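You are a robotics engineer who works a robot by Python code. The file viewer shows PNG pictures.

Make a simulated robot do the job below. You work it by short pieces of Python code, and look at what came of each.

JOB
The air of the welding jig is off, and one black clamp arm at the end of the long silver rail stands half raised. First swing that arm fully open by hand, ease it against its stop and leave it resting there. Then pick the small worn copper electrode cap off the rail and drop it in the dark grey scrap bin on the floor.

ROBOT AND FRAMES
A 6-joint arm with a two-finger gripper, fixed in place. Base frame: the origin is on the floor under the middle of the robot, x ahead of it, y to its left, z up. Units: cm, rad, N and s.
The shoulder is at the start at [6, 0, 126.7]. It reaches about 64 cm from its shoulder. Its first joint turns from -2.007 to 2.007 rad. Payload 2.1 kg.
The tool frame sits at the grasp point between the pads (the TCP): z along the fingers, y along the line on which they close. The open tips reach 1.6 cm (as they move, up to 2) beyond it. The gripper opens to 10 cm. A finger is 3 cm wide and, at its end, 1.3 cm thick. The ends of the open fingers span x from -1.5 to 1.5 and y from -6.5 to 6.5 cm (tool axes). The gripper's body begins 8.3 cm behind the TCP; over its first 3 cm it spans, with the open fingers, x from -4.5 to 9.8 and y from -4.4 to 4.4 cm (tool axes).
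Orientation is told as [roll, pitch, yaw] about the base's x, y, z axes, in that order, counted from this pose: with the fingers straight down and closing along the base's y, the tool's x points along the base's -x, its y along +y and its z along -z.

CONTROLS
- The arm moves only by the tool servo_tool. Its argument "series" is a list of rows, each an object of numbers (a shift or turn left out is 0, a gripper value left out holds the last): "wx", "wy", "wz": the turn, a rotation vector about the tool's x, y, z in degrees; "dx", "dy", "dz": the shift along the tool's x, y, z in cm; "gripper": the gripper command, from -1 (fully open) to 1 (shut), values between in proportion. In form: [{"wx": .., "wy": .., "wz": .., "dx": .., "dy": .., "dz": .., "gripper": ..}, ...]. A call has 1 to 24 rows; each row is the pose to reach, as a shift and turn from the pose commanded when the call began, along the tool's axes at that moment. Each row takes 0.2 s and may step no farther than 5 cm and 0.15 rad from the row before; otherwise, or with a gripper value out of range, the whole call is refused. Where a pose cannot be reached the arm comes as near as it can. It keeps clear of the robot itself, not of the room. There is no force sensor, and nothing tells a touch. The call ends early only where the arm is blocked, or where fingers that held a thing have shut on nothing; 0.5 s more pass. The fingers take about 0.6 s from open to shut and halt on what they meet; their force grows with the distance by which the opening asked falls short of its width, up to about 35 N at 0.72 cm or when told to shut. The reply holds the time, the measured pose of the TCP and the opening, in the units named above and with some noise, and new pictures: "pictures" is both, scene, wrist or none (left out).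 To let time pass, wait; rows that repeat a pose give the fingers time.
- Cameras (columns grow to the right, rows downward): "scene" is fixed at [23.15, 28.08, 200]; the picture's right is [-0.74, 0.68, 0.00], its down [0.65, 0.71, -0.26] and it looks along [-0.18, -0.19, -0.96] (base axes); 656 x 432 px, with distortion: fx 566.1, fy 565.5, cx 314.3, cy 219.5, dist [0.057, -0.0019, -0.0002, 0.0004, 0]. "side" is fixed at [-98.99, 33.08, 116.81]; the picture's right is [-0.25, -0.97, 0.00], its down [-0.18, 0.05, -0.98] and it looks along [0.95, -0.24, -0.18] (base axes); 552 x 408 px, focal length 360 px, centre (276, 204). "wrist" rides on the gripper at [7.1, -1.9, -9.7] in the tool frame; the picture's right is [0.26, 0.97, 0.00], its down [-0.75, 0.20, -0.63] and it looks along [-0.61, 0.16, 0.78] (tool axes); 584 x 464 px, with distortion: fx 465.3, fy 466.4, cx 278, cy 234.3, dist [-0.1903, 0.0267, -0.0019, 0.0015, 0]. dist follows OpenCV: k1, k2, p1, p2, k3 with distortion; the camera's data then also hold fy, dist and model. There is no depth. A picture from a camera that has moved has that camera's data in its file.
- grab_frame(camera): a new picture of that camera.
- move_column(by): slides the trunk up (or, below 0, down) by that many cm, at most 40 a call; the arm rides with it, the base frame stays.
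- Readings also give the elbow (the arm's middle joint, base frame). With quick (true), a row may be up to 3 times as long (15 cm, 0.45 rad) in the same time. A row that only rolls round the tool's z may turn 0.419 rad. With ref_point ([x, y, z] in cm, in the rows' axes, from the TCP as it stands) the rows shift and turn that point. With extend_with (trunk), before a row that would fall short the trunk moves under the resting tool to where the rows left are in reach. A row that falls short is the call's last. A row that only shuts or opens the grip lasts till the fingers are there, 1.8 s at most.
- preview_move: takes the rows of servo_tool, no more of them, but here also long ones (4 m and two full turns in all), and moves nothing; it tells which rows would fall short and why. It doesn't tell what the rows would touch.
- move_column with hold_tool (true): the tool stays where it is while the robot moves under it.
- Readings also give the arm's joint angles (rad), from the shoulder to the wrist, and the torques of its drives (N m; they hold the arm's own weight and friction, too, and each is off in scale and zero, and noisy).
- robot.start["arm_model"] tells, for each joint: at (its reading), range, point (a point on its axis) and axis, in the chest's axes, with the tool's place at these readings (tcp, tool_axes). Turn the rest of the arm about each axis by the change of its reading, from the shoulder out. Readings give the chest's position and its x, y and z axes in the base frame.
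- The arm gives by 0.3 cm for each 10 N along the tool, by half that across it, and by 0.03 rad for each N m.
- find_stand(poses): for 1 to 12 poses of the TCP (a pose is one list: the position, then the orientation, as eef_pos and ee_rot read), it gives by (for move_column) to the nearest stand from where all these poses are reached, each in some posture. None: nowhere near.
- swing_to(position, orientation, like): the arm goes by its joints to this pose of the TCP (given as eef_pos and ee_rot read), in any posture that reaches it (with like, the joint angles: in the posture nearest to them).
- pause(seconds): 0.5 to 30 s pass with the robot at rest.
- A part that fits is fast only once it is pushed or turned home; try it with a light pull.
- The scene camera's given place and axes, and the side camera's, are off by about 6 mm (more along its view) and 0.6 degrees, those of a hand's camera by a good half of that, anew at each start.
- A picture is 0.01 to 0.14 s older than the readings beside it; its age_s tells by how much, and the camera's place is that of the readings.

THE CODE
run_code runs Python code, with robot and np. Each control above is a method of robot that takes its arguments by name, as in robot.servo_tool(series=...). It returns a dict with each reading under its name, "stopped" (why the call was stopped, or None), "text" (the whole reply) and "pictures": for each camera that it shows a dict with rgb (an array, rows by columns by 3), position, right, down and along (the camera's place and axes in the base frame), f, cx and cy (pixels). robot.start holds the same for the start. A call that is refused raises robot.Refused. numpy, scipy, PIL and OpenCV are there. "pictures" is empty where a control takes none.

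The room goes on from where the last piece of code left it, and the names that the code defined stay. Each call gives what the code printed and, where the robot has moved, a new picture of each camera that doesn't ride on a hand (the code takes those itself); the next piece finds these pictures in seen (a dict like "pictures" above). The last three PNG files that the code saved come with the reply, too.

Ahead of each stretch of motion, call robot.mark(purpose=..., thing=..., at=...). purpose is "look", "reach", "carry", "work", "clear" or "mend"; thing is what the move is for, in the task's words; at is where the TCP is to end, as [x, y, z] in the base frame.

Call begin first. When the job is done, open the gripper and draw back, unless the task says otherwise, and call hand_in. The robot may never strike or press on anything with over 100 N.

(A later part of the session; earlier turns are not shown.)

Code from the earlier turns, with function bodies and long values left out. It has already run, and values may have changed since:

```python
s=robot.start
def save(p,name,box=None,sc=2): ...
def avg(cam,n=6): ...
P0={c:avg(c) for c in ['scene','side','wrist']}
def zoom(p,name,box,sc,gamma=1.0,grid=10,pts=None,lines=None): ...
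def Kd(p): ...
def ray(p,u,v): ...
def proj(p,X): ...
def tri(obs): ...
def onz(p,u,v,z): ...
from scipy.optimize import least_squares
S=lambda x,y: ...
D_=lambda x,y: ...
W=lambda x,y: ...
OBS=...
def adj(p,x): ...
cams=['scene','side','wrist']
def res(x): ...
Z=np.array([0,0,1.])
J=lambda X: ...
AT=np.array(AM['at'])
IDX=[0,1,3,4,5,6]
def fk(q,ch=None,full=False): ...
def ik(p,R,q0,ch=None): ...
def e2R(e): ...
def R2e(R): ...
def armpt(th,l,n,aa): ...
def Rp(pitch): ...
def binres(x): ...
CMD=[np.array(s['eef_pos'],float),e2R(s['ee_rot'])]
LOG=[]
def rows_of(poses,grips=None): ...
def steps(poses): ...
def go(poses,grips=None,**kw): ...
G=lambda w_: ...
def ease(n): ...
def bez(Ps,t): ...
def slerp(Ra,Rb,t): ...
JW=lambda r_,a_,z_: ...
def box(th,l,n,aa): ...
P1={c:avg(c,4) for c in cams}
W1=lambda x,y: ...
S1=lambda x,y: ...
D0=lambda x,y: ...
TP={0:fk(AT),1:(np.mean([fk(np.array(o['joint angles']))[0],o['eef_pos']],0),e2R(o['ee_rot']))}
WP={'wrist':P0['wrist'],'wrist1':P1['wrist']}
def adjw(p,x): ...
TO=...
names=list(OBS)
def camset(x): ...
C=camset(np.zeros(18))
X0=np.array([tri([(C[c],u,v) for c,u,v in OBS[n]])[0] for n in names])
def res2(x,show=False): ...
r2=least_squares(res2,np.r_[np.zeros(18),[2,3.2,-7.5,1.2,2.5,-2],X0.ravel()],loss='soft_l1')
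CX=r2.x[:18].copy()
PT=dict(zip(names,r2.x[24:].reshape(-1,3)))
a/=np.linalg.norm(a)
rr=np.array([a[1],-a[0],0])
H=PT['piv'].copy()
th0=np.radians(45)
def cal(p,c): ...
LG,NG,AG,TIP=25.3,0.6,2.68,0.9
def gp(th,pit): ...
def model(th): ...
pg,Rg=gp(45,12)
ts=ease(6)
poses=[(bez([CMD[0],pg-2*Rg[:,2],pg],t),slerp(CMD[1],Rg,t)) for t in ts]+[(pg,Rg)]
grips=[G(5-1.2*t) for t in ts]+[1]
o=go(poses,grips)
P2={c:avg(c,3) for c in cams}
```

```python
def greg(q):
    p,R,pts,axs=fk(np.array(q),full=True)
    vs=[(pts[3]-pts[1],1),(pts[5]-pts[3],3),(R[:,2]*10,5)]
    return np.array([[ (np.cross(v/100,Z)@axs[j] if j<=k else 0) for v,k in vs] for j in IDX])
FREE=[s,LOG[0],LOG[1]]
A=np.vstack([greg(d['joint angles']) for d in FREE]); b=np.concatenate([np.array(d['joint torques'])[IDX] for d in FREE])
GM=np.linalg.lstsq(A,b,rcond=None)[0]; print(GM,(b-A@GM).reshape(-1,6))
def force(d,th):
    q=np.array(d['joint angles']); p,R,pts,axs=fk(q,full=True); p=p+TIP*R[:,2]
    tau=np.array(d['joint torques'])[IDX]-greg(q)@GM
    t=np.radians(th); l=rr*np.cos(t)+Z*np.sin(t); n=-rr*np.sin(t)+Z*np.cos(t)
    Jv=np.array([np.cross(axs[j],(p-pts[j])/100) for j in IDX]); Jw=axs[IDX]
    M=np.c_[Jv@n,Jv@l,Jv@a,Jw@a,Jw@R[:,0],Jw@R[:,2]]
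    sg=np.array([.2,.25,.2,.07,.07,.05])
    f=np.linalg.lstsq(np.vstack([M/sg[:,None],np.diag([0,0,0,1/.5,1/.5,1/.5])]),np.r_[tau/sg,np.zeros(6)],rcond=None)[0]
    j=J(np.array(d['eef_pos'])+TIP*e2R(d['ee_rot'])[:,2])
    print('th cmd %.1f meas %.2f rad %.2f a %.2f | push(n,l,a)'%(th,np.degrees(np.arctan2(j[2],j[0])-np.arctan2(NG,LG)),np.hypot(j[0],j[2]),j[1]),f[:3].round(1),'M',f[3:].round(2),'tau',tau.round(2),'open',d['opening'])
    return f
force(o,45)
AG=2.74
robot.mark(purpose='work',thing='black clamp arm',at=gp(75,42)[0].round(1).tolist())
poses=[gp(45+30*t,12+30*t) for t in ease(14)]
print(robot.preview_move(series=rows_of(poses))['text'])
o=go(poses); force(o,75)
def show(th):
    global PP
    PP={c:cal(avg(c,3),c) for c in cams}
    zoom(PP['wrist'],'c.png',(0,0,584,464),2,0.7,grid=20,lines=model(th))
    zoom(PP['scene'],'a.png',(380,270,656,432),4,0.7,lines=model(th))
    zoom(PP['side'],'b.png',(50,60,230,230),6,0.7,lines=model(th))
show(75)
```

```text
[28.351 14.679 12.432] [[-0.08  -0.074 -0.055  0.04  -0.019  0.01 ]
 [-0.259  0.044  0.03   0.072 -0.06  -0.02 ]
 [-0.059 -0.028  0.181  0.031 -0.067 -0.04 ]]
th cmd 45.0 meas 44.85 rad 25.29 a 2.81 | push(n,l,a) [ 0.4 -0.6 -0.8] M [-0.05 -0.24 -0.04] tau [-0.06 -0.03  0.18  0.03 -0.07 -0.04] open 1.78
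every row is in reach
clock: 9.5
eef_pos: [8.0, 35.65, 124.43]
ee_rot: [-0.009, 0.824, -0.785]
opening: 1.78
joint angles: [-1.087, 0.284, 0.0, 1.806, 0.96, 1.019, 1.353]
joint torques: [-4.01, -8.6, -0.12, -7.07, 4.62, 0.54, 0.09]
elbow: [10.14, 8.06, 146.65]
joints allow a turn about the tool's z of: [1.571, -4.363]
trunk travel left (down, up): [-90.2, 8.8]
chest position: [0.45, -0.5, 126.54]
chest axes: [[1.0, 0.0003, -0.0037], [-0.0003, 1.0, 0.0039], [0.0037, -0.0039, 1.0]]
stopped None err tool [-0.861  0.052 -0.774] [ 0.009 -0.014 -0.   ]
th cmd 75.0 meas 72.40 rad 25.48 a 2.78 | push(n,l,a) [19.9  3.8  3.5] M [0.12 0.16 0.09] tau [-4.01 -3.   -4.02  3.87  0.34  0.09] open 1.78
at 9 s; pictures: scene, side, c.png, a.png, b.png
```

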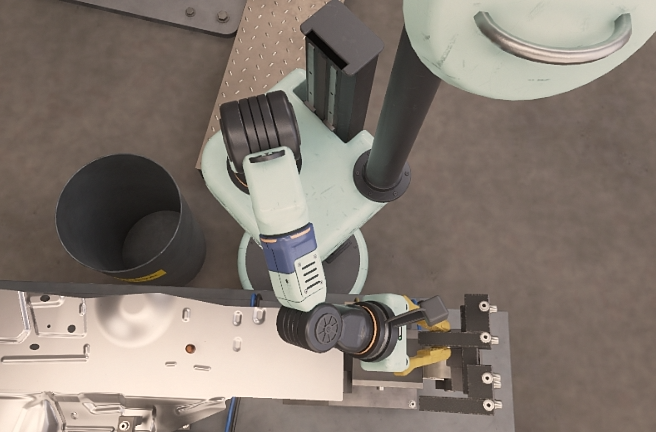

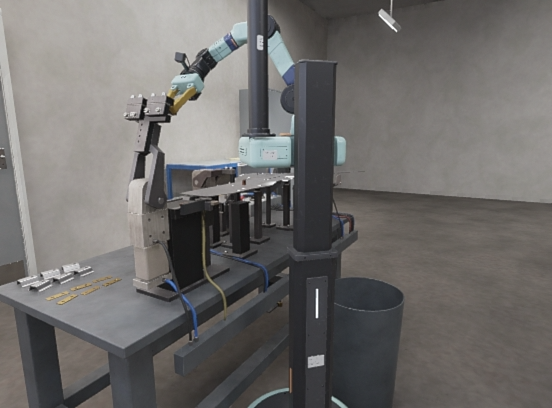

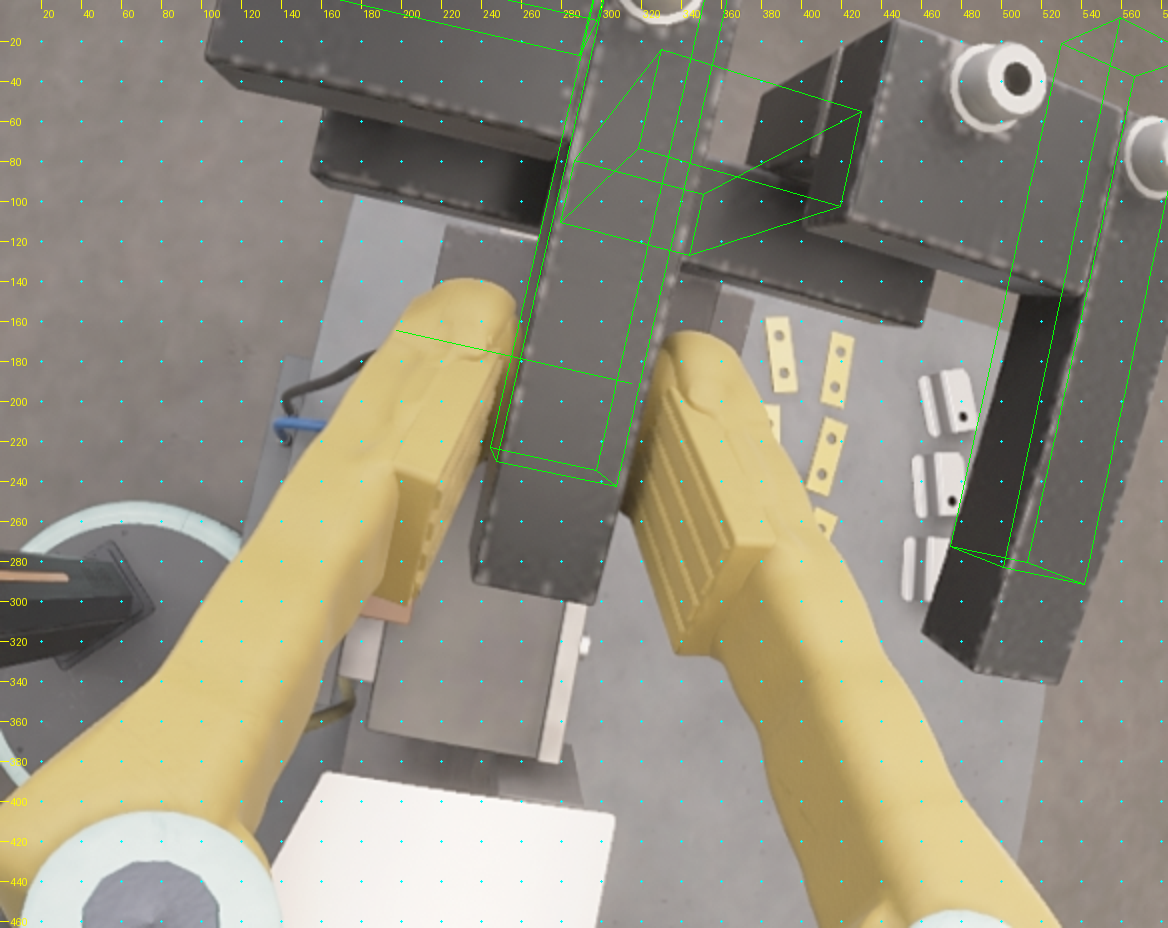

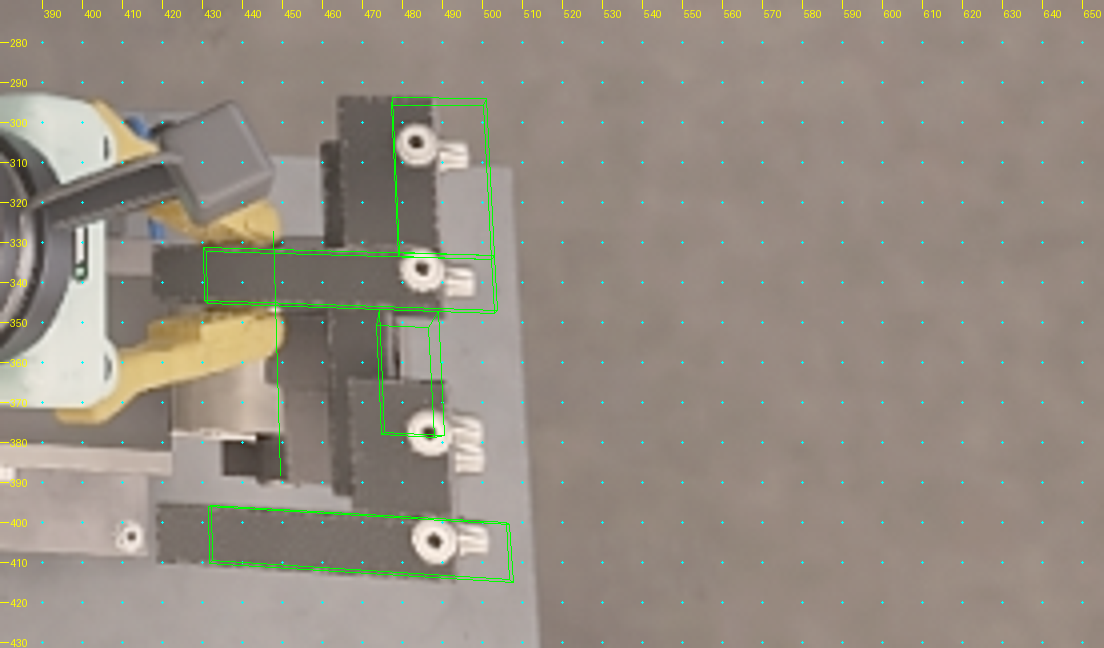

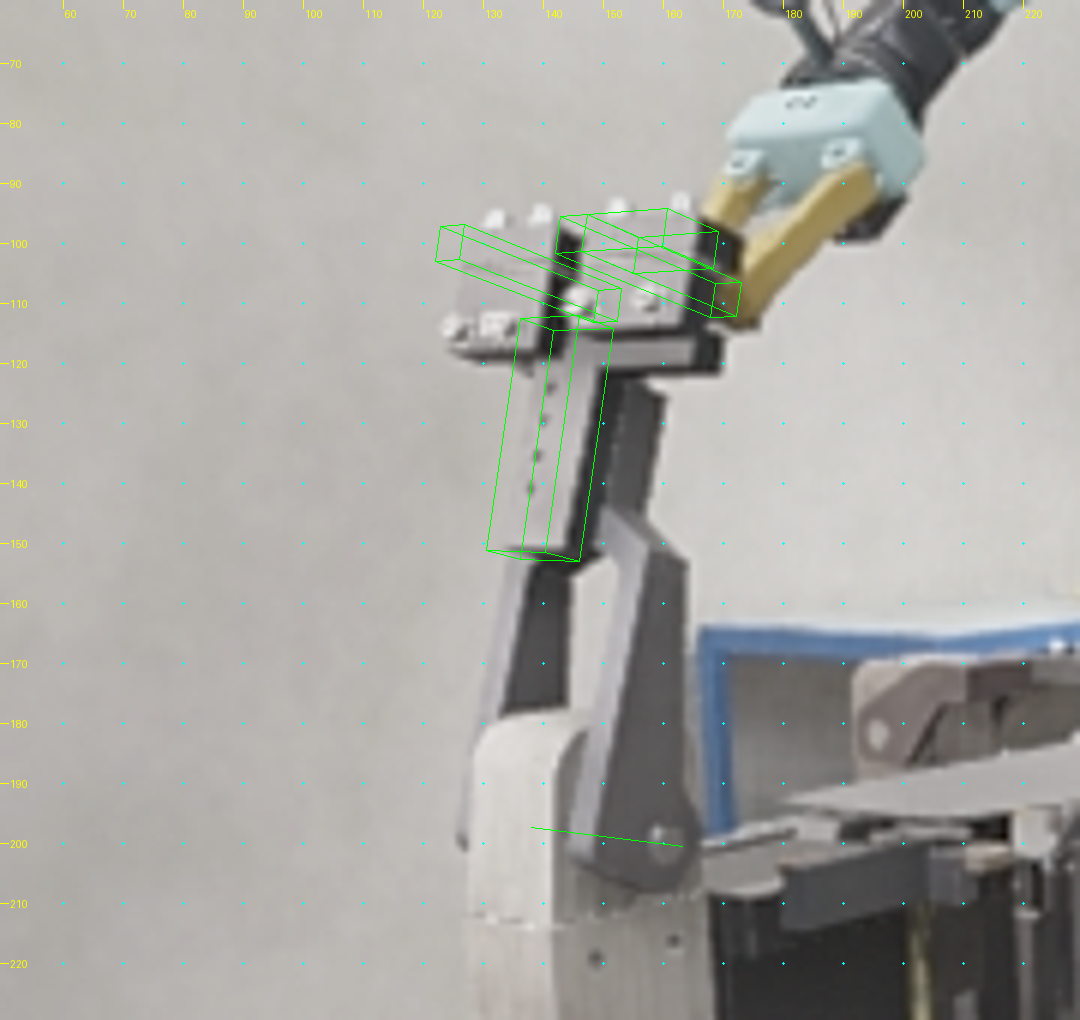

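```python
from scipy.interpolate import PchipInterpolator
PIT=PchipInterpolator([75,90,105,120,135,142],[42,50,50,44,33,26])
def thmeas(d):
    j=J(np.array(d['eef_pos'])+TIP*e2R(d['ee_rot'])[:,2]); return np.degrees(np.arctan2(j[2],j[0])-np.arctan2(NG,LG))
def goq(poses,grips=None,**kw):
    o=robot.servo_tool(series=rows_of(poses,grips),**kw)
    CMD[0],CMD[1]=np.array(poses[-1][0]),np.array(poses[-1][1]); LOG.append(o)
    if o['stopped']: print(o['text'])
    return o
TH=75.; fprev=19.9; mprev=thmeas(o)
robot.mark(purpose='work',thing='black clamp arm',at=gp(96,50)[0].round(1).tolist())
while TH<95:
    st=3. if TH==75 else 3.6
    o=goq([gp(TH+st*t,float(PIT(TH+st*t))) for t in (1/3,2/3,1)]); TH+=st
    f=force(o,TH); m=thmeas(o); print('   clock',o['clock'])
    stop=o['stopped'] or f[0]>fprev+4.5 or m-mprev<st-0.9 or abs(f[1])>18 or o['opening']<1.3
    fprev,mprev=f[0],m
    if stop: print('halt'); break
show(m-0.4)
```

```text
th cmd 78.0 meas 75.06 rad 25.49 a 2.77 | push(n,l,a) [19.5  3.1  1.7] M [0.12 0.17 0.1 ] tau [-4.47 -2.46 -3.51  3.62  0.27  0.1 ] open 1.78
   clock 10.5
th cmd 81.6 meas 78.93 rad 25.48 a 2.79 | push(n,l,a) [17.6  1.8  2.1] M [0.46 0.   0.  ] tau [-3.94 -2.   -3.31  3.38 -0.64 -0.01] open 1.78
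   clock 11.6
th cmd 85.2 meas 82.71 rad 25.50 a 2.60 | push(n,l,a) [17.9  2.6  0.9] M [0.23 0.05 0.02] tau [-4.38 -1.81 -3.16  3.24 -0.77  0.02] open 1.78
   clock 12.6
th cmd 88.8 meas 85.94 rad 25.40 a 2.69 | push(n,l,a) [17.5  4.7  2.6] M [0.18 0.31 0.07] tau [-3.9  -1.99 -3.67  3.24 -1.23  0.07] open 1.78
   clock 13.6
th cmd 92.4 meas 89.44 rad 25.22 a 2.74 | push(n,l,a) [16.5  3.5  1.2] M [ 0.26  0.14 -0.01] tau [-4.08 -1.41 -2.96  2.84 -1.19 -0.02] open 1.78
   clock 14.6
th cmd 96.0 meas 93.36 rad 25.44 a 2.70 | push(n,l,a) [17.1  2.9  0.7] M [0.08 0.05 0.05] tau [-4.35 -0.7  -2.47  2.57 -1.23  0.05] open 1.78
   clock 15.6
at 16 s; pictures: scene, side, c.png, a.png, b.png
```

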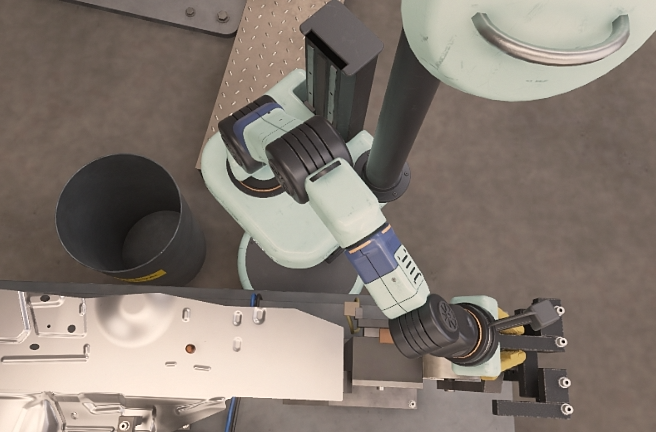

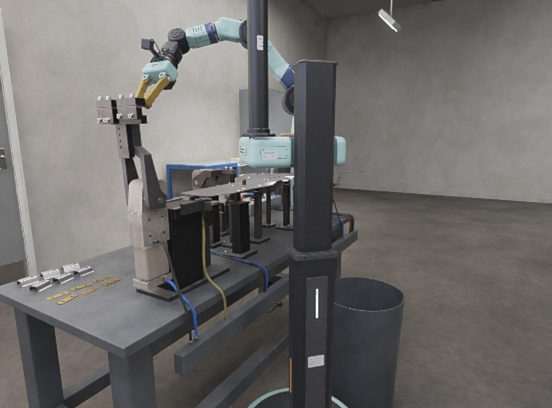

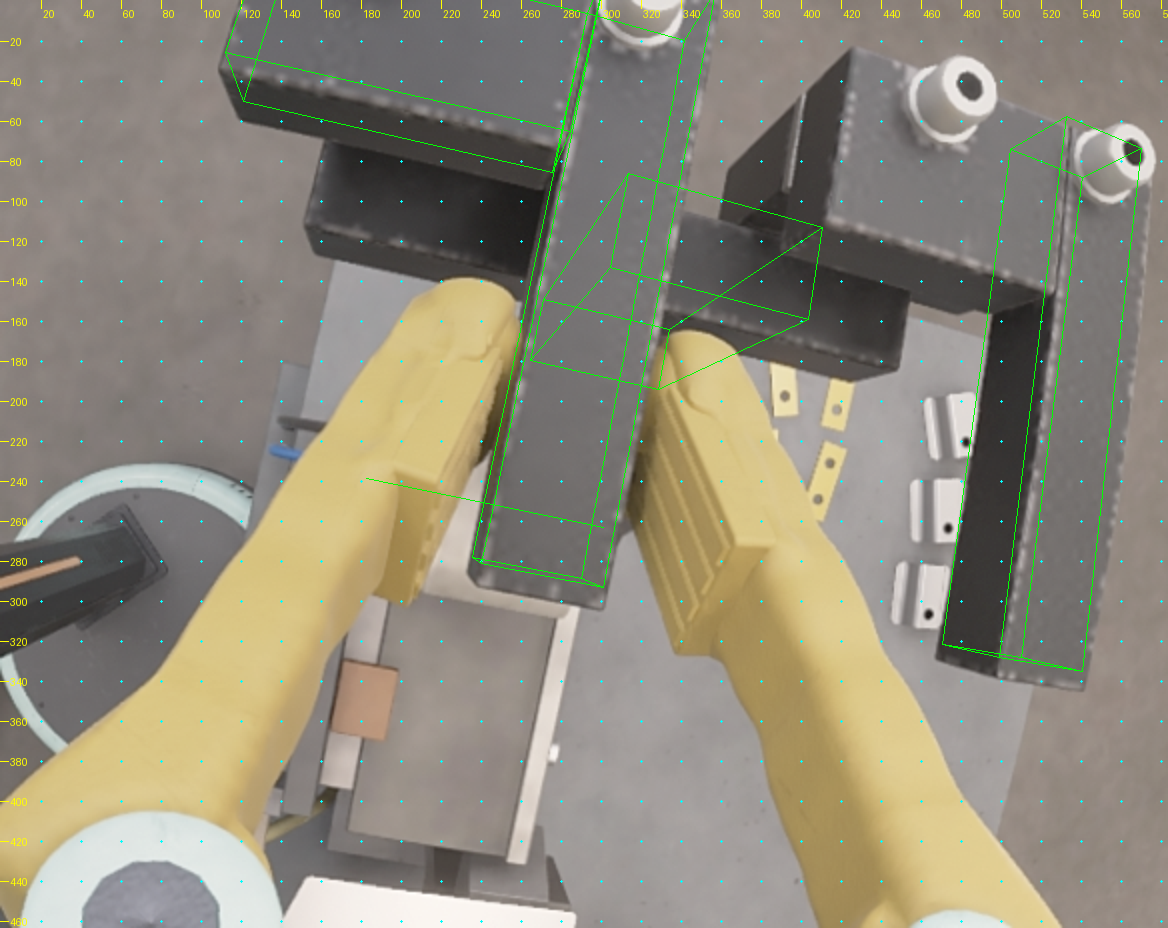

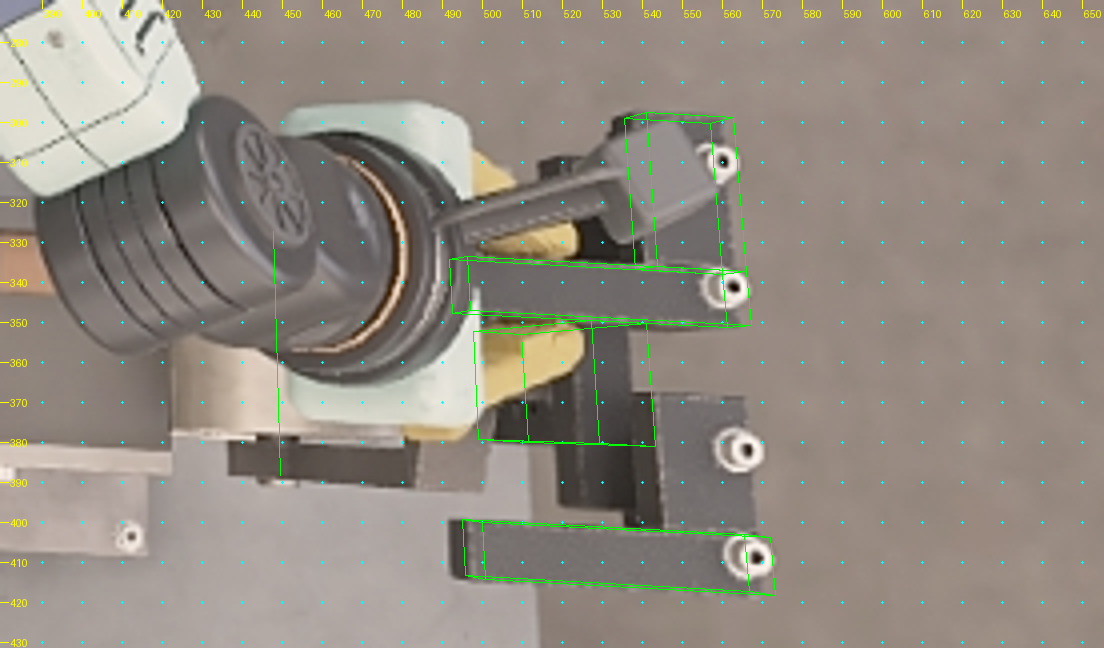

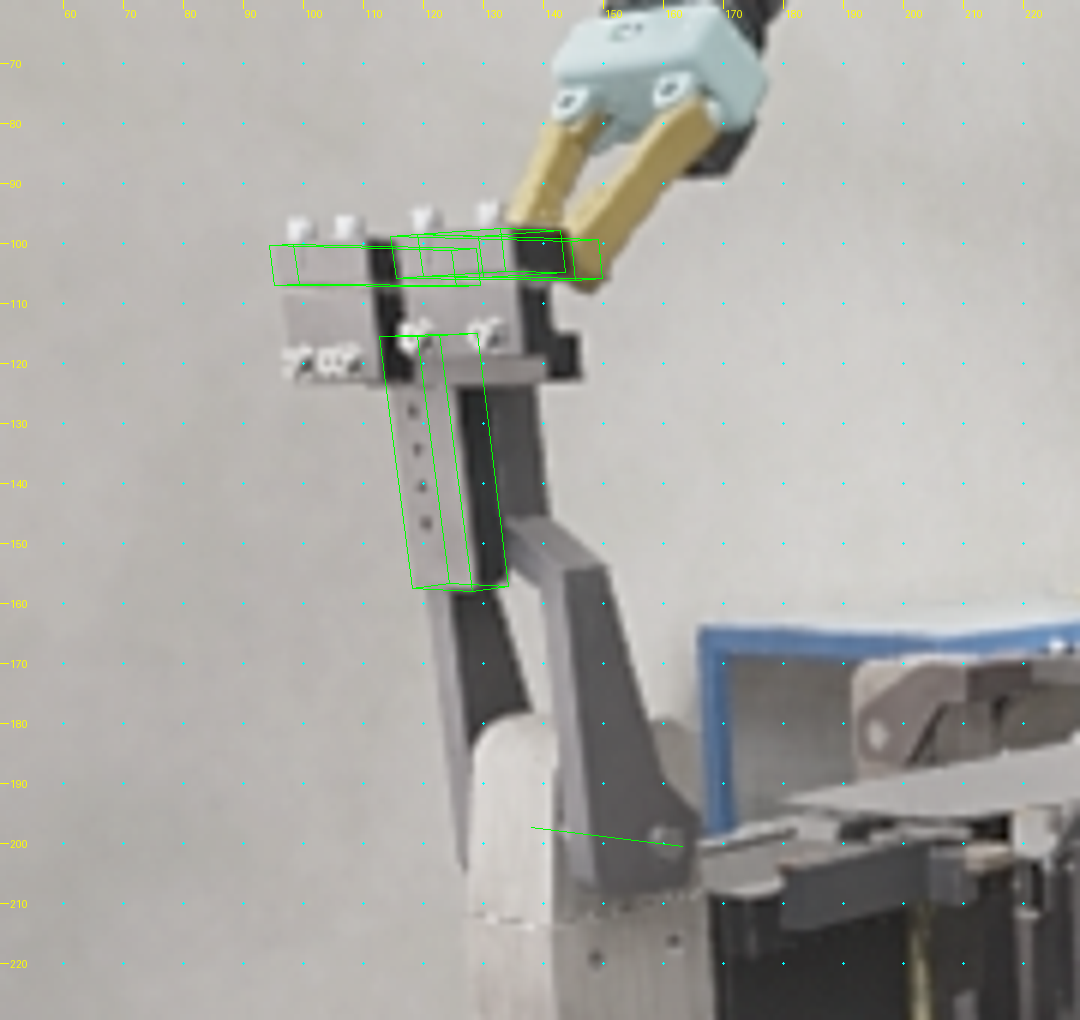

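```python
def thpic(p,guess):
    g=p['rgb'].astype(np.float32).mean(2); best=[]
    from scipy.ndimage import map_coordinates as mc
    T=np.arange(guess-7,guess+4,0.05); sc_=[]
    for t in T:
        # far edge of the far block / far finger against the floor
        v=0
        for aa in np.linspace(6.2,11,12):
            for (l_,n_) in [(26.1,7.43)]:
                u=proj(p,armpt(t,l_,n_,aa))
                if u[0]<653: v+=np.clip(mc(g,[[u[1]],[u[0]+1.2]],order=1)[0]-mc(g,[[u[1]],[u[0]-1.2]],order=1)[0],-0,25)*0
        for aa in (-1.53,2.36,7.24,10.33):
            u=proj(p,armpt(t,26.92,6.89,aa))
            if u[0]<651:
                k=np.linspace(0,2*np.pi,8,endpoint=False)
                v+=mc(g,[u[1]+3.2*np.sin(k),u[0]+2.8*np.cos(k)],order=1).mean()-mc(g,[[u[1]],[u[0]]],order=1)[0]
        sc_.append(v)
    i=int(np.argmax(sc_)); return round(T[i],2),round(float(sc_[i]))
print(thpic(PP['scene'],93))
robot.mark(purpose='work',thing='black clamp arm',at=gp(120,44)[0].round(1).tolist())
for T2 in [99.7,104.6,109.5,114.3,119.1,124.0]:
    st=T2-TH
    o=goq([gp(TH+st*t,float(PIT(TH+st*t))) for t in (.3,.6,.83,1)]); TH=T2
    f=force(o,TH); m=thmeas(o)
    stop=o['stopped'] or f[0]>fprev+3.5 or m-mprev<st-0.8 or abs(f[1])>18 or o['opening']<1.3
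    fprev,mprev=f[0],m
    if stop: print('halt'); break
show(m-0.9); print(thpic(PP['scene'],m))
```

```text
(np.float64(92.2), 744)
th cmd 99.7 meas 97.06 rad 25.36 a 2.75 | push(n,l,a) [14.  -0.9 -0.5] M [-0.33  0.05  0.03] tau [-3.82  1.52 -0.49  1.28 -0.48  0.04] open 1.78
th cmd 104.6 meas 101.00 rad 25.43 a 2.66 | push(n,l,a) [19.  -0.5 -0.5] M [ 0.17 -0.12  0.05] tau [-4.92  1.82 -0.71  1.98 -1.24  0.05] open 1.78
halt
(np.float64(99.85), 572)
at 18 s; pictures: scene, side, c.png, a.png, b.png
```

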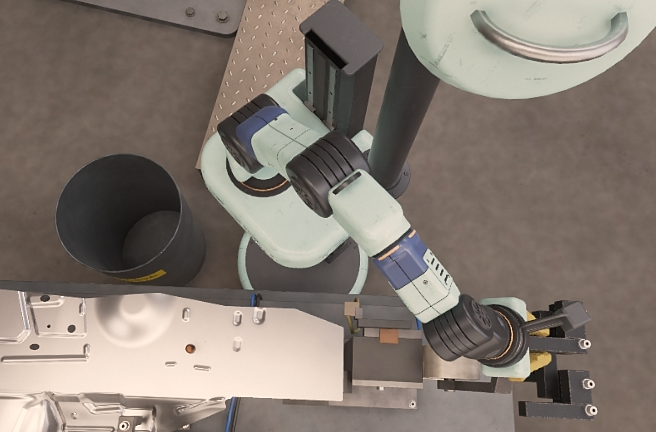

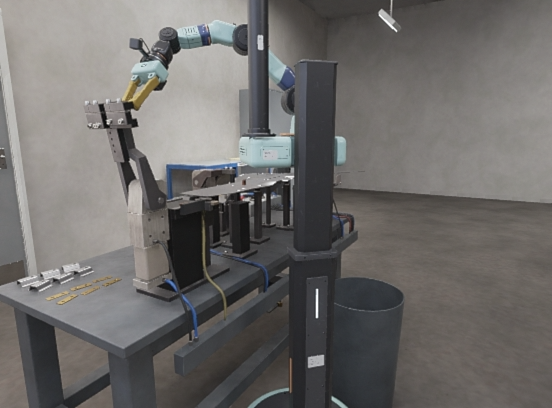

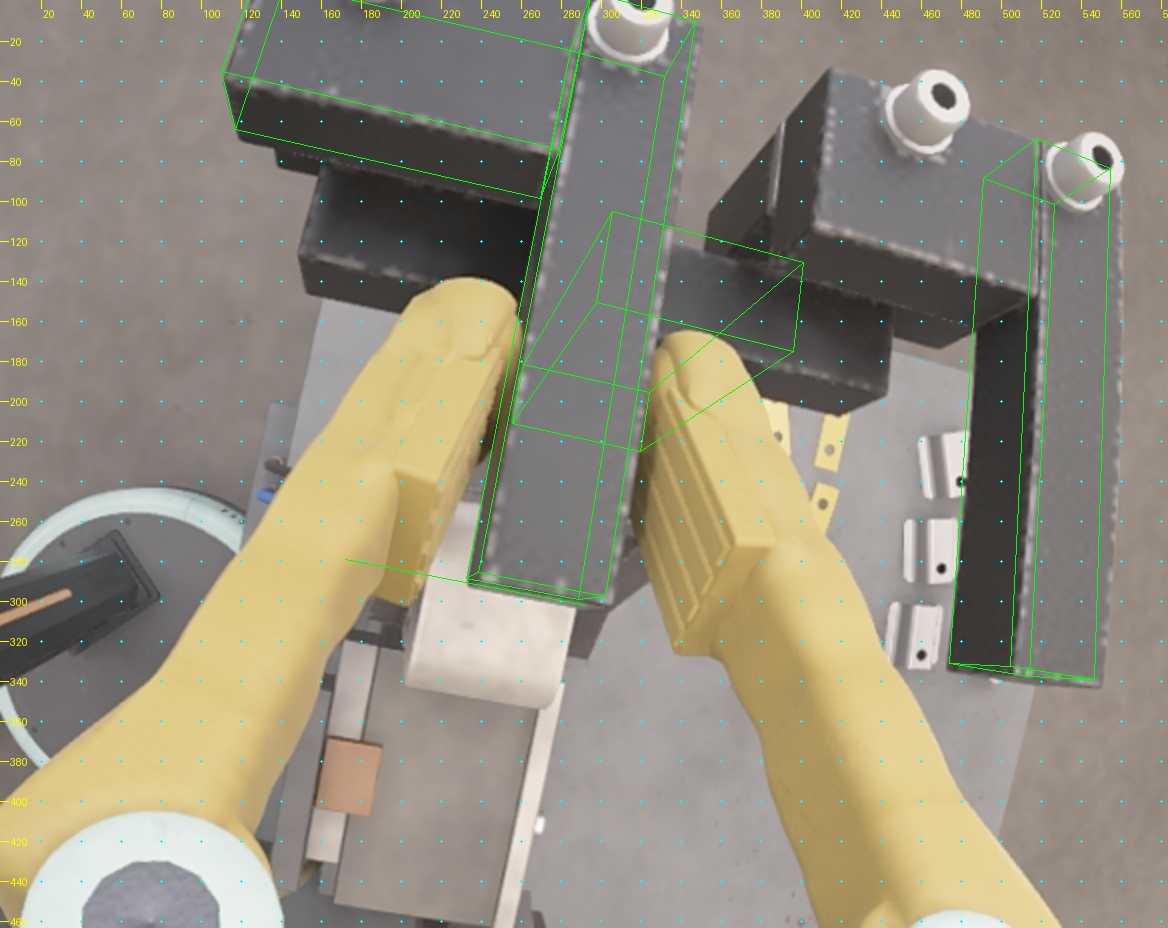

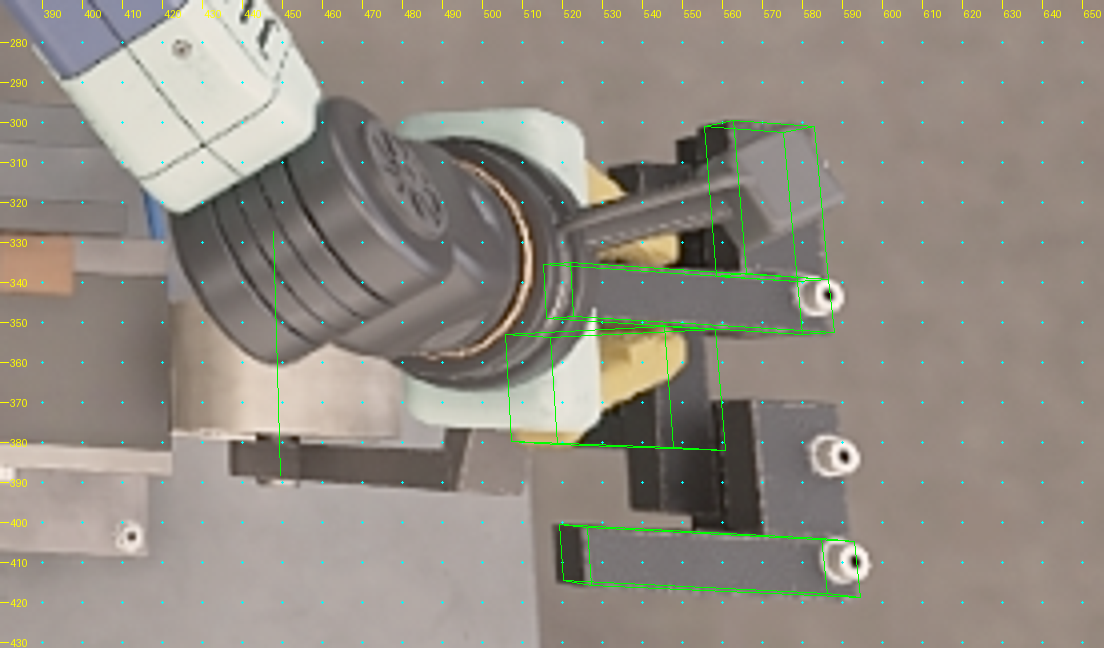

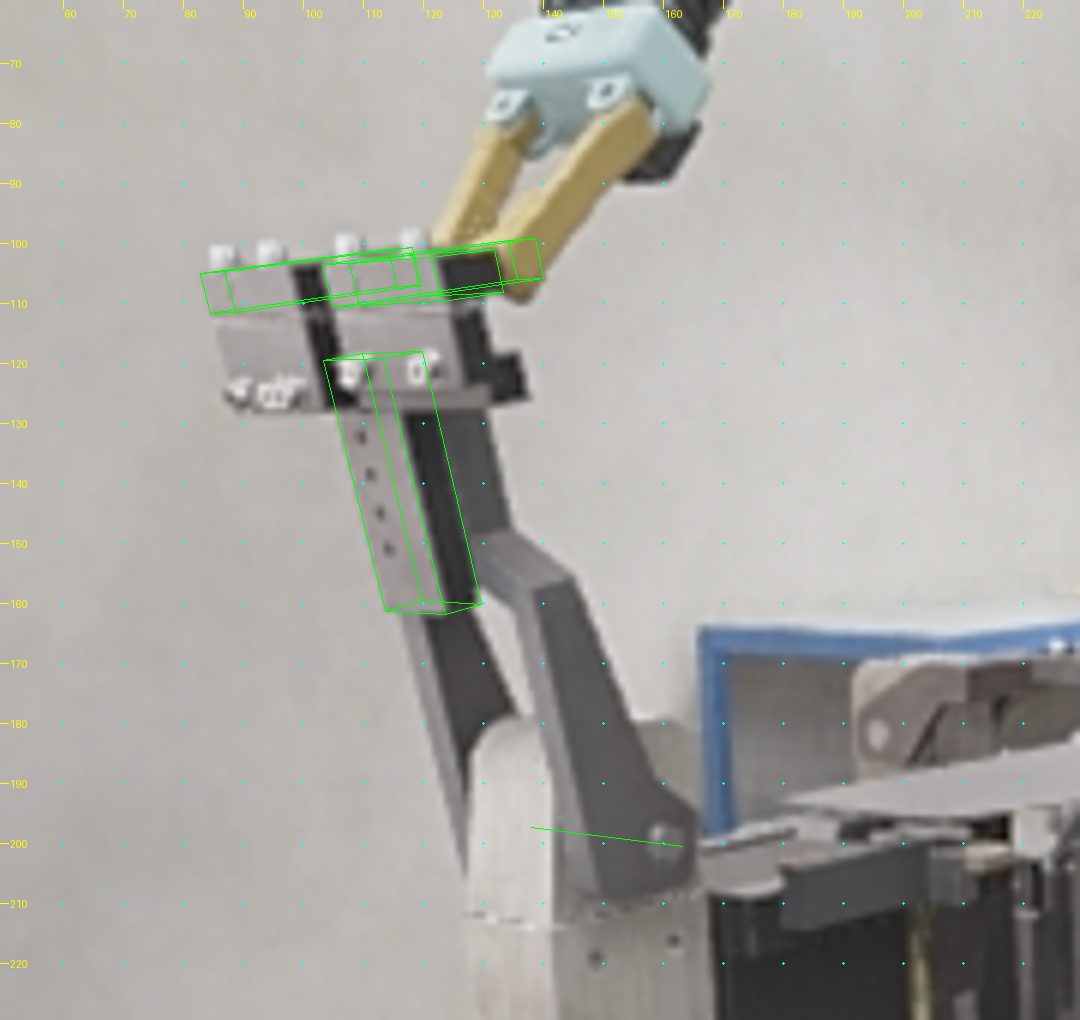

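```python
robot.mark(purpose='work',thing='black clamp arm',at=gp(101.5,50)[0].round(1).tolist())
st=1.4
o=goq([gp(TH+st*t,50) for t in (.4,.75,1)]); TH+=st
f=force(o,TH); print(o['text'])
print(thpic(cal(avg('scene',3),'scene'),101))
```

```text
th cmd 106.0 meas 101.00 rad 25.43 a 2.66 | push(n,l,a) [28.   7.1  2.2] M [-0.15 -0.25  0.03] tau [-6.72 -0.27 -3.6   3.29 -2.97  0.04] open 1.78
clock: 18.9
eef_pos: [-1.04, 44.51, 124.89]
ee_rot: [-0.003, 0.692, -0.786]
opening: 1.78
joint angles: [-1.513, 0.649, 0.0, 1.108, 0.604, 0.988, 2.059]
joint torques: [-6.72, -8.19, -0.16, -7.1, 3.87, -3.33, 0.04]
elbow: [6.77, 15.5, 142.15]
joints allow a turn about the tool's z of: [0.873, -5.061]
trunk travel left (down, up): [-90.2, 8.8]
chest position: [0.82, -1.14, 126.56]
chest axes: [[1.0, -0.0007, -0.0069], [0.0008, 1.0, 0.0093], [0.0069, -0.0093, 0.9999]]
(np.float64(99.85), 585)
at 19 s; pictures: scene, side
```

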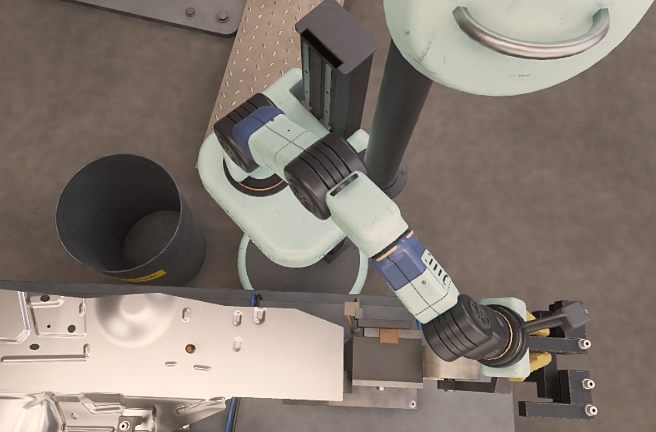

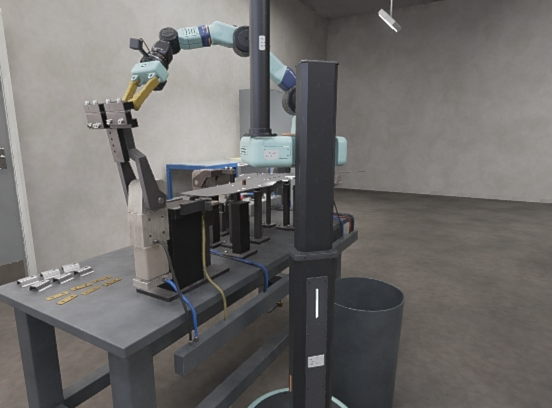

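```python
pr,Rr=gp(101.3,50); pr=pr+0.08*Z
robot.mark(purpose='clear',thing='black clamp arm',at=(pr-3*Rr[:,2]).round(1).tolist())
poses=[(CMD[0]+(pr-CMD[0])*t,Rr) for t in (.35,.75,1)]+[(pr,Rr)]
o=goq(poses,[None,None,None,G(4.6)]); force(o,101.3)
t_=thpic(cal(avg('scene',2),'scene'),101); print(t_)
cap=PT['cap'].copy(); Rc=Rp(90); pre=cap+[0,0,7.0]
ts=ease(20)
poses=[(bez([CMD[0],CMD[0]+10*rr+6*Z,pre+[0,0,16]-4*rr,pre],t),slerp(CMD[1],Rc,t)) for t in ts]
q=np.array(o['joint angles'])
for p,R in poses:
    q,e=ik(p,R,q); print(J(p),q,round(e,2))
print(steps(poses)); pv=robot.preview_move(series=rows_of(poses))['text']; print(pv)
if o['opening']>4 and t_[0]>99.5 and pv.startswith('every row'):
    robot.mark(purpose='reach',thing='copper electrode cap',at=(cap+[0,0,1]).round(1).tolist())
    o=go(poses)
    P3={c:avg(c,4) for c in cams}; PP={c:cal(P3[c],c) for c in cams}
    print(thpic(PP['scene'],101))
    zoom(PP['wrist'],'c.png',(0,0,584,464),2,1.0,grid=20,pts=[cap,cap+Z,cap-Z])
    zoom(cal(P0['scene'],'scene'),'a.png',(160,320,220,380),14,1.0,pts=[cap])
    zoom(PP['side'],'b.png',(215,155,275,205),16,1.0,pts=[cap])
```

```text
th cmd 101.3 meas 101.38 rad 25.43 a 2.75 | push(n,l,a) [ 0.1 -0.3 -0.1] M [ 0.12  0.01 -0.01] tau [-0.03  0.06  0.06  0.06 -0.01 -0.01] open 4.62
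(np.float64(99.85), 568)
[-4.746  2.74  25.59 ] [-1.483  0.567  0.     1.231  0.64   0.961  1.996] 0.0
[-4.07   2.744 25.93 ] [-1.473  0.549  0.     1.233  0.621  0.985  2.006] 0.0
[-2.88   2.757 26.391] [-1.455  0.52   0.     1.245  0.596  1.019  2.014] 0.0
[-1.097  2.788 26.856] [-1.425  0.478  0.     1.272  0.568  1.061  2.011] 0.0
[ 1.343  2.844 27.205] [-1.379  0.424  0.     1.318  0.541  1.106  1.99 ] 0.0
[ 4.457  2.929 27.33 ] [-1.315  0.362  0.     1.383  0.514  1.152  1.946] 0.0
[ 8.201  3.046 27.138] [-1.229  0.3    0.     1.461  0.485  1.194  1.876] 0.0
[12.465  3.189 26.569] [-1.122  0.245  0.     1.542  0.453  1.23   1.781] 0.0
[17.077  3.354 25.591] [-0.998  0.209  0.     1.617  0.413  1.253  1.665] 0.0
[21.822  3.53  24.208] [-0.865  0.199  0.     1.679  0.367  1.256  1.537] 0.0
[26.466  3.706 22.457] [-0.735  0.216  0.     1.725  0.315  1.232  1.411] 0.0
[30.784  3.87  20.402] [-0.62   0.259  0.     1.753  0.262  1.183  1.299] 0.0
[34.584  4.014 18.134] [-0.526  0.32   0.     1.768  0.212  1.113  1.212] 0.0
[37.734  4.131 15.764] [-0.456  0.391  0.     1.776  0.166  1.03   1.152] 0.0
[40.173  4.216 13.412] [-0.409  0.463  0.     1.781  0.125  0.942  1.119] 0.0
[41.917  4.272 11.211] [-0.381  0.53   0.     1.786  0.088  0.856  1.108] 0.0
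[43.05   4.303  9.292] [-0.367  0.589  0.     1.792  0.055  0.779  1.113] 0.0
[43.703  4.316  7.783] [-0.363  0.634  0.     1.798  0.027  0.718  1.128] 0.0
[44.019  4.32   6.802] [-0.363  0.664  0.     1.802  0.007  0.678  1.143] 0.0
[44.11   4.32   6.455] [-0.364  0.674  0.     1.803 -0.     0.664  1.15 ] 0.0
(np.float64(4.96662902795149), 0.052185344634630496)
every row is in reach
clock: 24.7
eef_pos: [34.88, 11.02, 105.79]
ee_rot: [0.002, 0.004, -0.788]
opening: 4.62
joint angles: [-0.36, 0.679, 0.0, 1.791, 0.01, 0.67, 1.138]
joint torques: [-0.39, -6.38, -0.16, -2.48, -0.03, -0.08, 0.04]
elbow: [21.0, 5.94, 141.89]
joints allow a turn about the tool's z of: [1.745, -4.189]
trunk travel left (down, up): [-90.2, 8.8]
chest position: [0.01, -0.05, 126.71]
chest axes: [[1.0, 0.0, 0.0], [0.0, 1.0, -0.0002], [0.0, 0.0002, 1.0]]
stopped None err tool [-0.101  0.071  0.021] [-0.002  0.004  0.002]
(np.float64(99.9), 749)
at 25 s; pictures: scene, side, c.png, a.png, b.png
```

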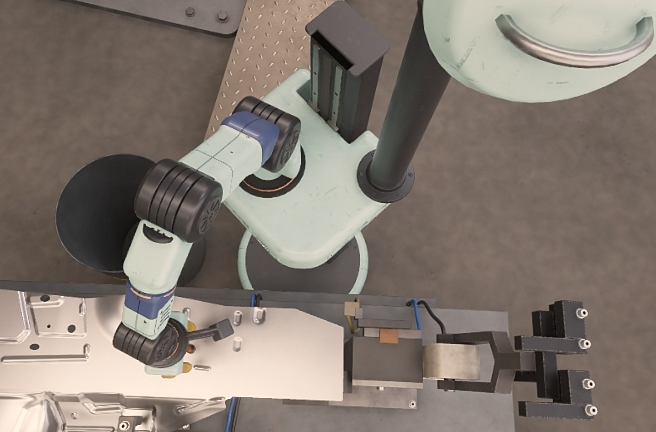

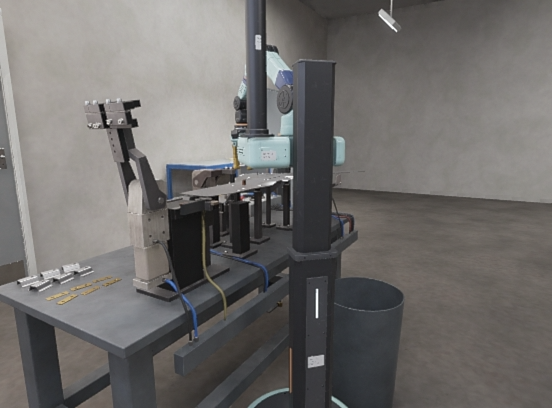

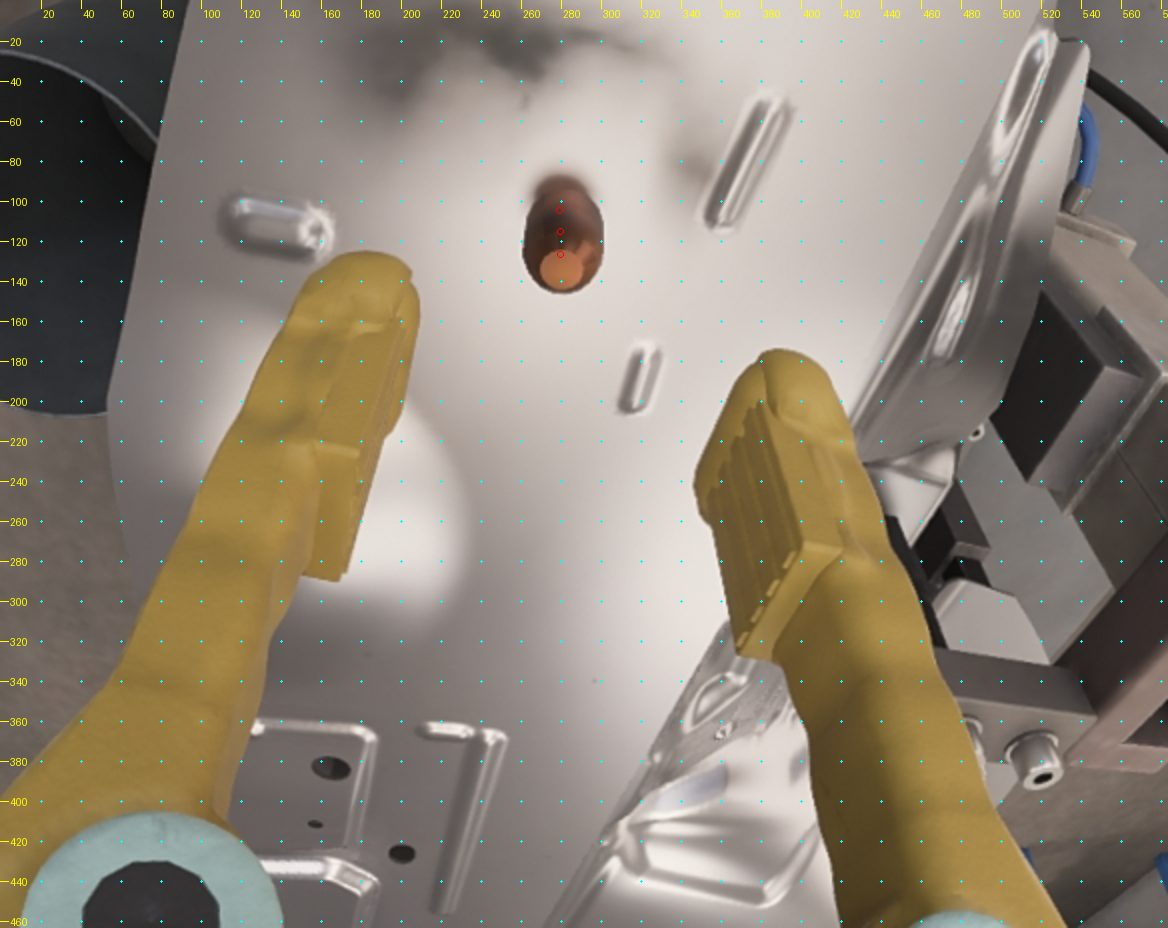

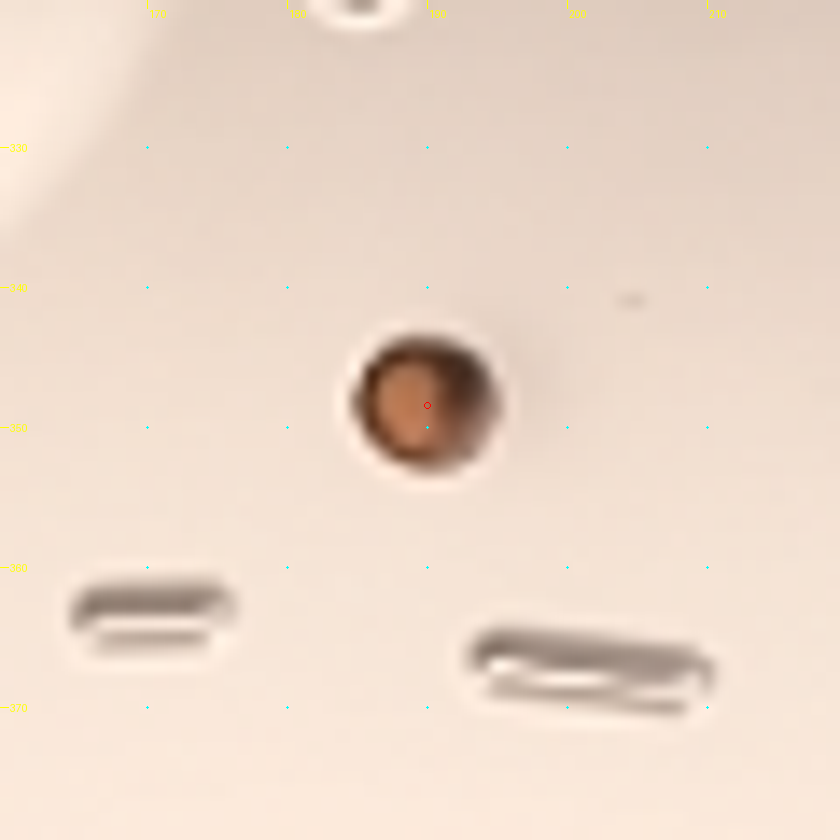

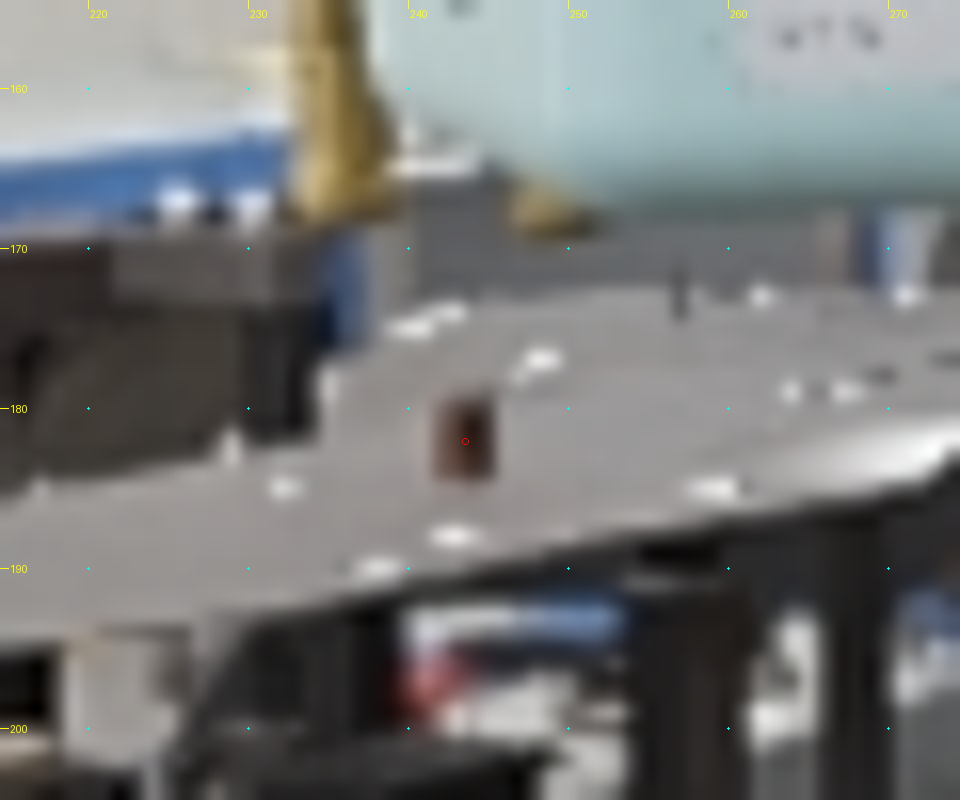

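```python
sc=cal(P0['scene'],'scene'); sd=cal(P0['side'],'side'); w0=cal(P0['wrist'],'wrist'); w3=PP['wrist']
print('top',tri([(sc,188.5,348.4),(w3,279.8,134.3),(sd,243.6,179.0),(w0,122.8,234.8)]))
print('top2',tri([(sc,188.5,348.4),(w3,279.8,134.3)]))
print('dot',tri([(sc,204.6,340.9),(w3,262.3,50)]))
print('bead',tri([(sc,170.3,363.7),(w3,319.5,187.7),(w0,122,249.3)]))
print('bead2',tri([(sc,201.8,367.8),(w3,372.5,80.5),(w0,154.5,236)]))
top=tri([(sc,188.5,348.4),(w3,279.8,134.3),(sd,243.6,179.0),(w0,122.8,234.8)])[0]
circ=lambda c,r_,z:[[c[0]+r_*np.cos(k),c[1]+r_*np.sin(k),z] for k in np.linspace(0,6.28,16)]
zoom(w3,'a.png',(240,70,320,160),10,0.8,pts=circ(top,0.8,top[2]-2.0)+circ(top,0.4,top[2]))
for z in (97.6,97.8,98,98.2,100): print(z,proj(sd,[top[0],top[1],z]))
# bin
rim_s=[(30+x/5-.5,130+y/5-.5) for x,y in [(128,430),(470,121),(757,385),(415,711),(657,613),(205,622),(215,235),(660,186)]]
rb=least_squares(binres,[32,-38,50,17]); print(rb.x,np.round(rb.fun,1))
# table corner and manifold
tc=tri([(sc,508,311.5),(sd,124,349.5)]); print('table corner',tc,J(tc[0]))
mc_=tri([(sc,435.5,297.8),(sd,183,356.5)]); print('manifold',mc_,J(mc_[0]))
for u,v in [(10,281),(200,286),(300,268)]: print(J(onz(sc,u,v,mc_[0][2])))
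print('chest corner',J(onz(sc,300,268,114)),'bin',J(rb.x[:3]))
print('rail edge',[J(onz(sc,u,v,98)) for u,v in [(5,290),(100,296),(160,293),(220,305)]])
for z in (106,107,108,115,116): print(z,proj(sd,[-6,15,z]))
zoom(sd,'b.png',(270,190,430,408),4.5,0.7,grid=20,pts=circ(rb.x,rb.x[3],rb.x[2]))
zoom(sc,'c.png',(0,130,300,400),4,0.7,grid=20,pts=circ(rb.x,rb.x[3],rb.x[2]))
```

```text
top (array([35.03, 10.9 , 99.76]), array([-1.4,  0.3,  0.1, -0.9,  0.2,  0.5, -1.5,  1.4]))
top2 (array([ 34.71,  11.08, 100.54]), array([-0.2, -0.4,  0.1, -0. ]))
dot (array([32.08, 11.9 , 99.41]), array([ 0.2,  0.2, -0. ,  0. ]))
bead (array([38.96, 10.67, 98.07]), array([-0. ,  0.6, -0.2, -0.2, -0.3,  0.5]))
bead2 (array([35.6 , 14.77, 97.95]), array([-0.8,  0.8, -0.2, -0.4, -0.4,  0.6]))
97.6 [243.893 185.148]
97.8 [243.883 184.625]
98 [243.873 184.102]
98.2 [243.863 183.578]
100 [243.77  178.852]
[ 31.524 -38.647  50.123  16.658] [ 0.3 -0.4  0.   0.3  0.1 -0.5 -0.6 -0.3  1.  -0.7  0.1 -0.2  1.7]
table corner (array([-19.67,  48.03,  69.34]), array([-0.8, -0.6, -1. , -0.1])) [-20.529  -8.026 -30.016]
manifold (array([-12.14,  35.49,  60.47]), array([-0.3, -0.3, -0.5, -0. ])) [ -6.336 -11.565 -38.886]
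[ 96.612 -11.504 -38.886]
[ 51.12  -11.979 -38.886]
[ 26.928 -17.428 -38.886]
chest corner [25.6   -7.589 14.644] bin [ 76.966 -33.094 -49.233]
rail edge [array([77.319, -4.61 , -1.356]), array([60.902, -4.135, -1.356]), array([50.531, -5.048, -1.356]), array([39.789, -3.341, -1.356])]
106 [253.606 175.535]
107 [253.553 171.747]
108 [253.499 167.944]
115 [253.116 140.881]
116 [253.06  136.951]
at 25 s; pictures: a.png, b.png, c.png
```

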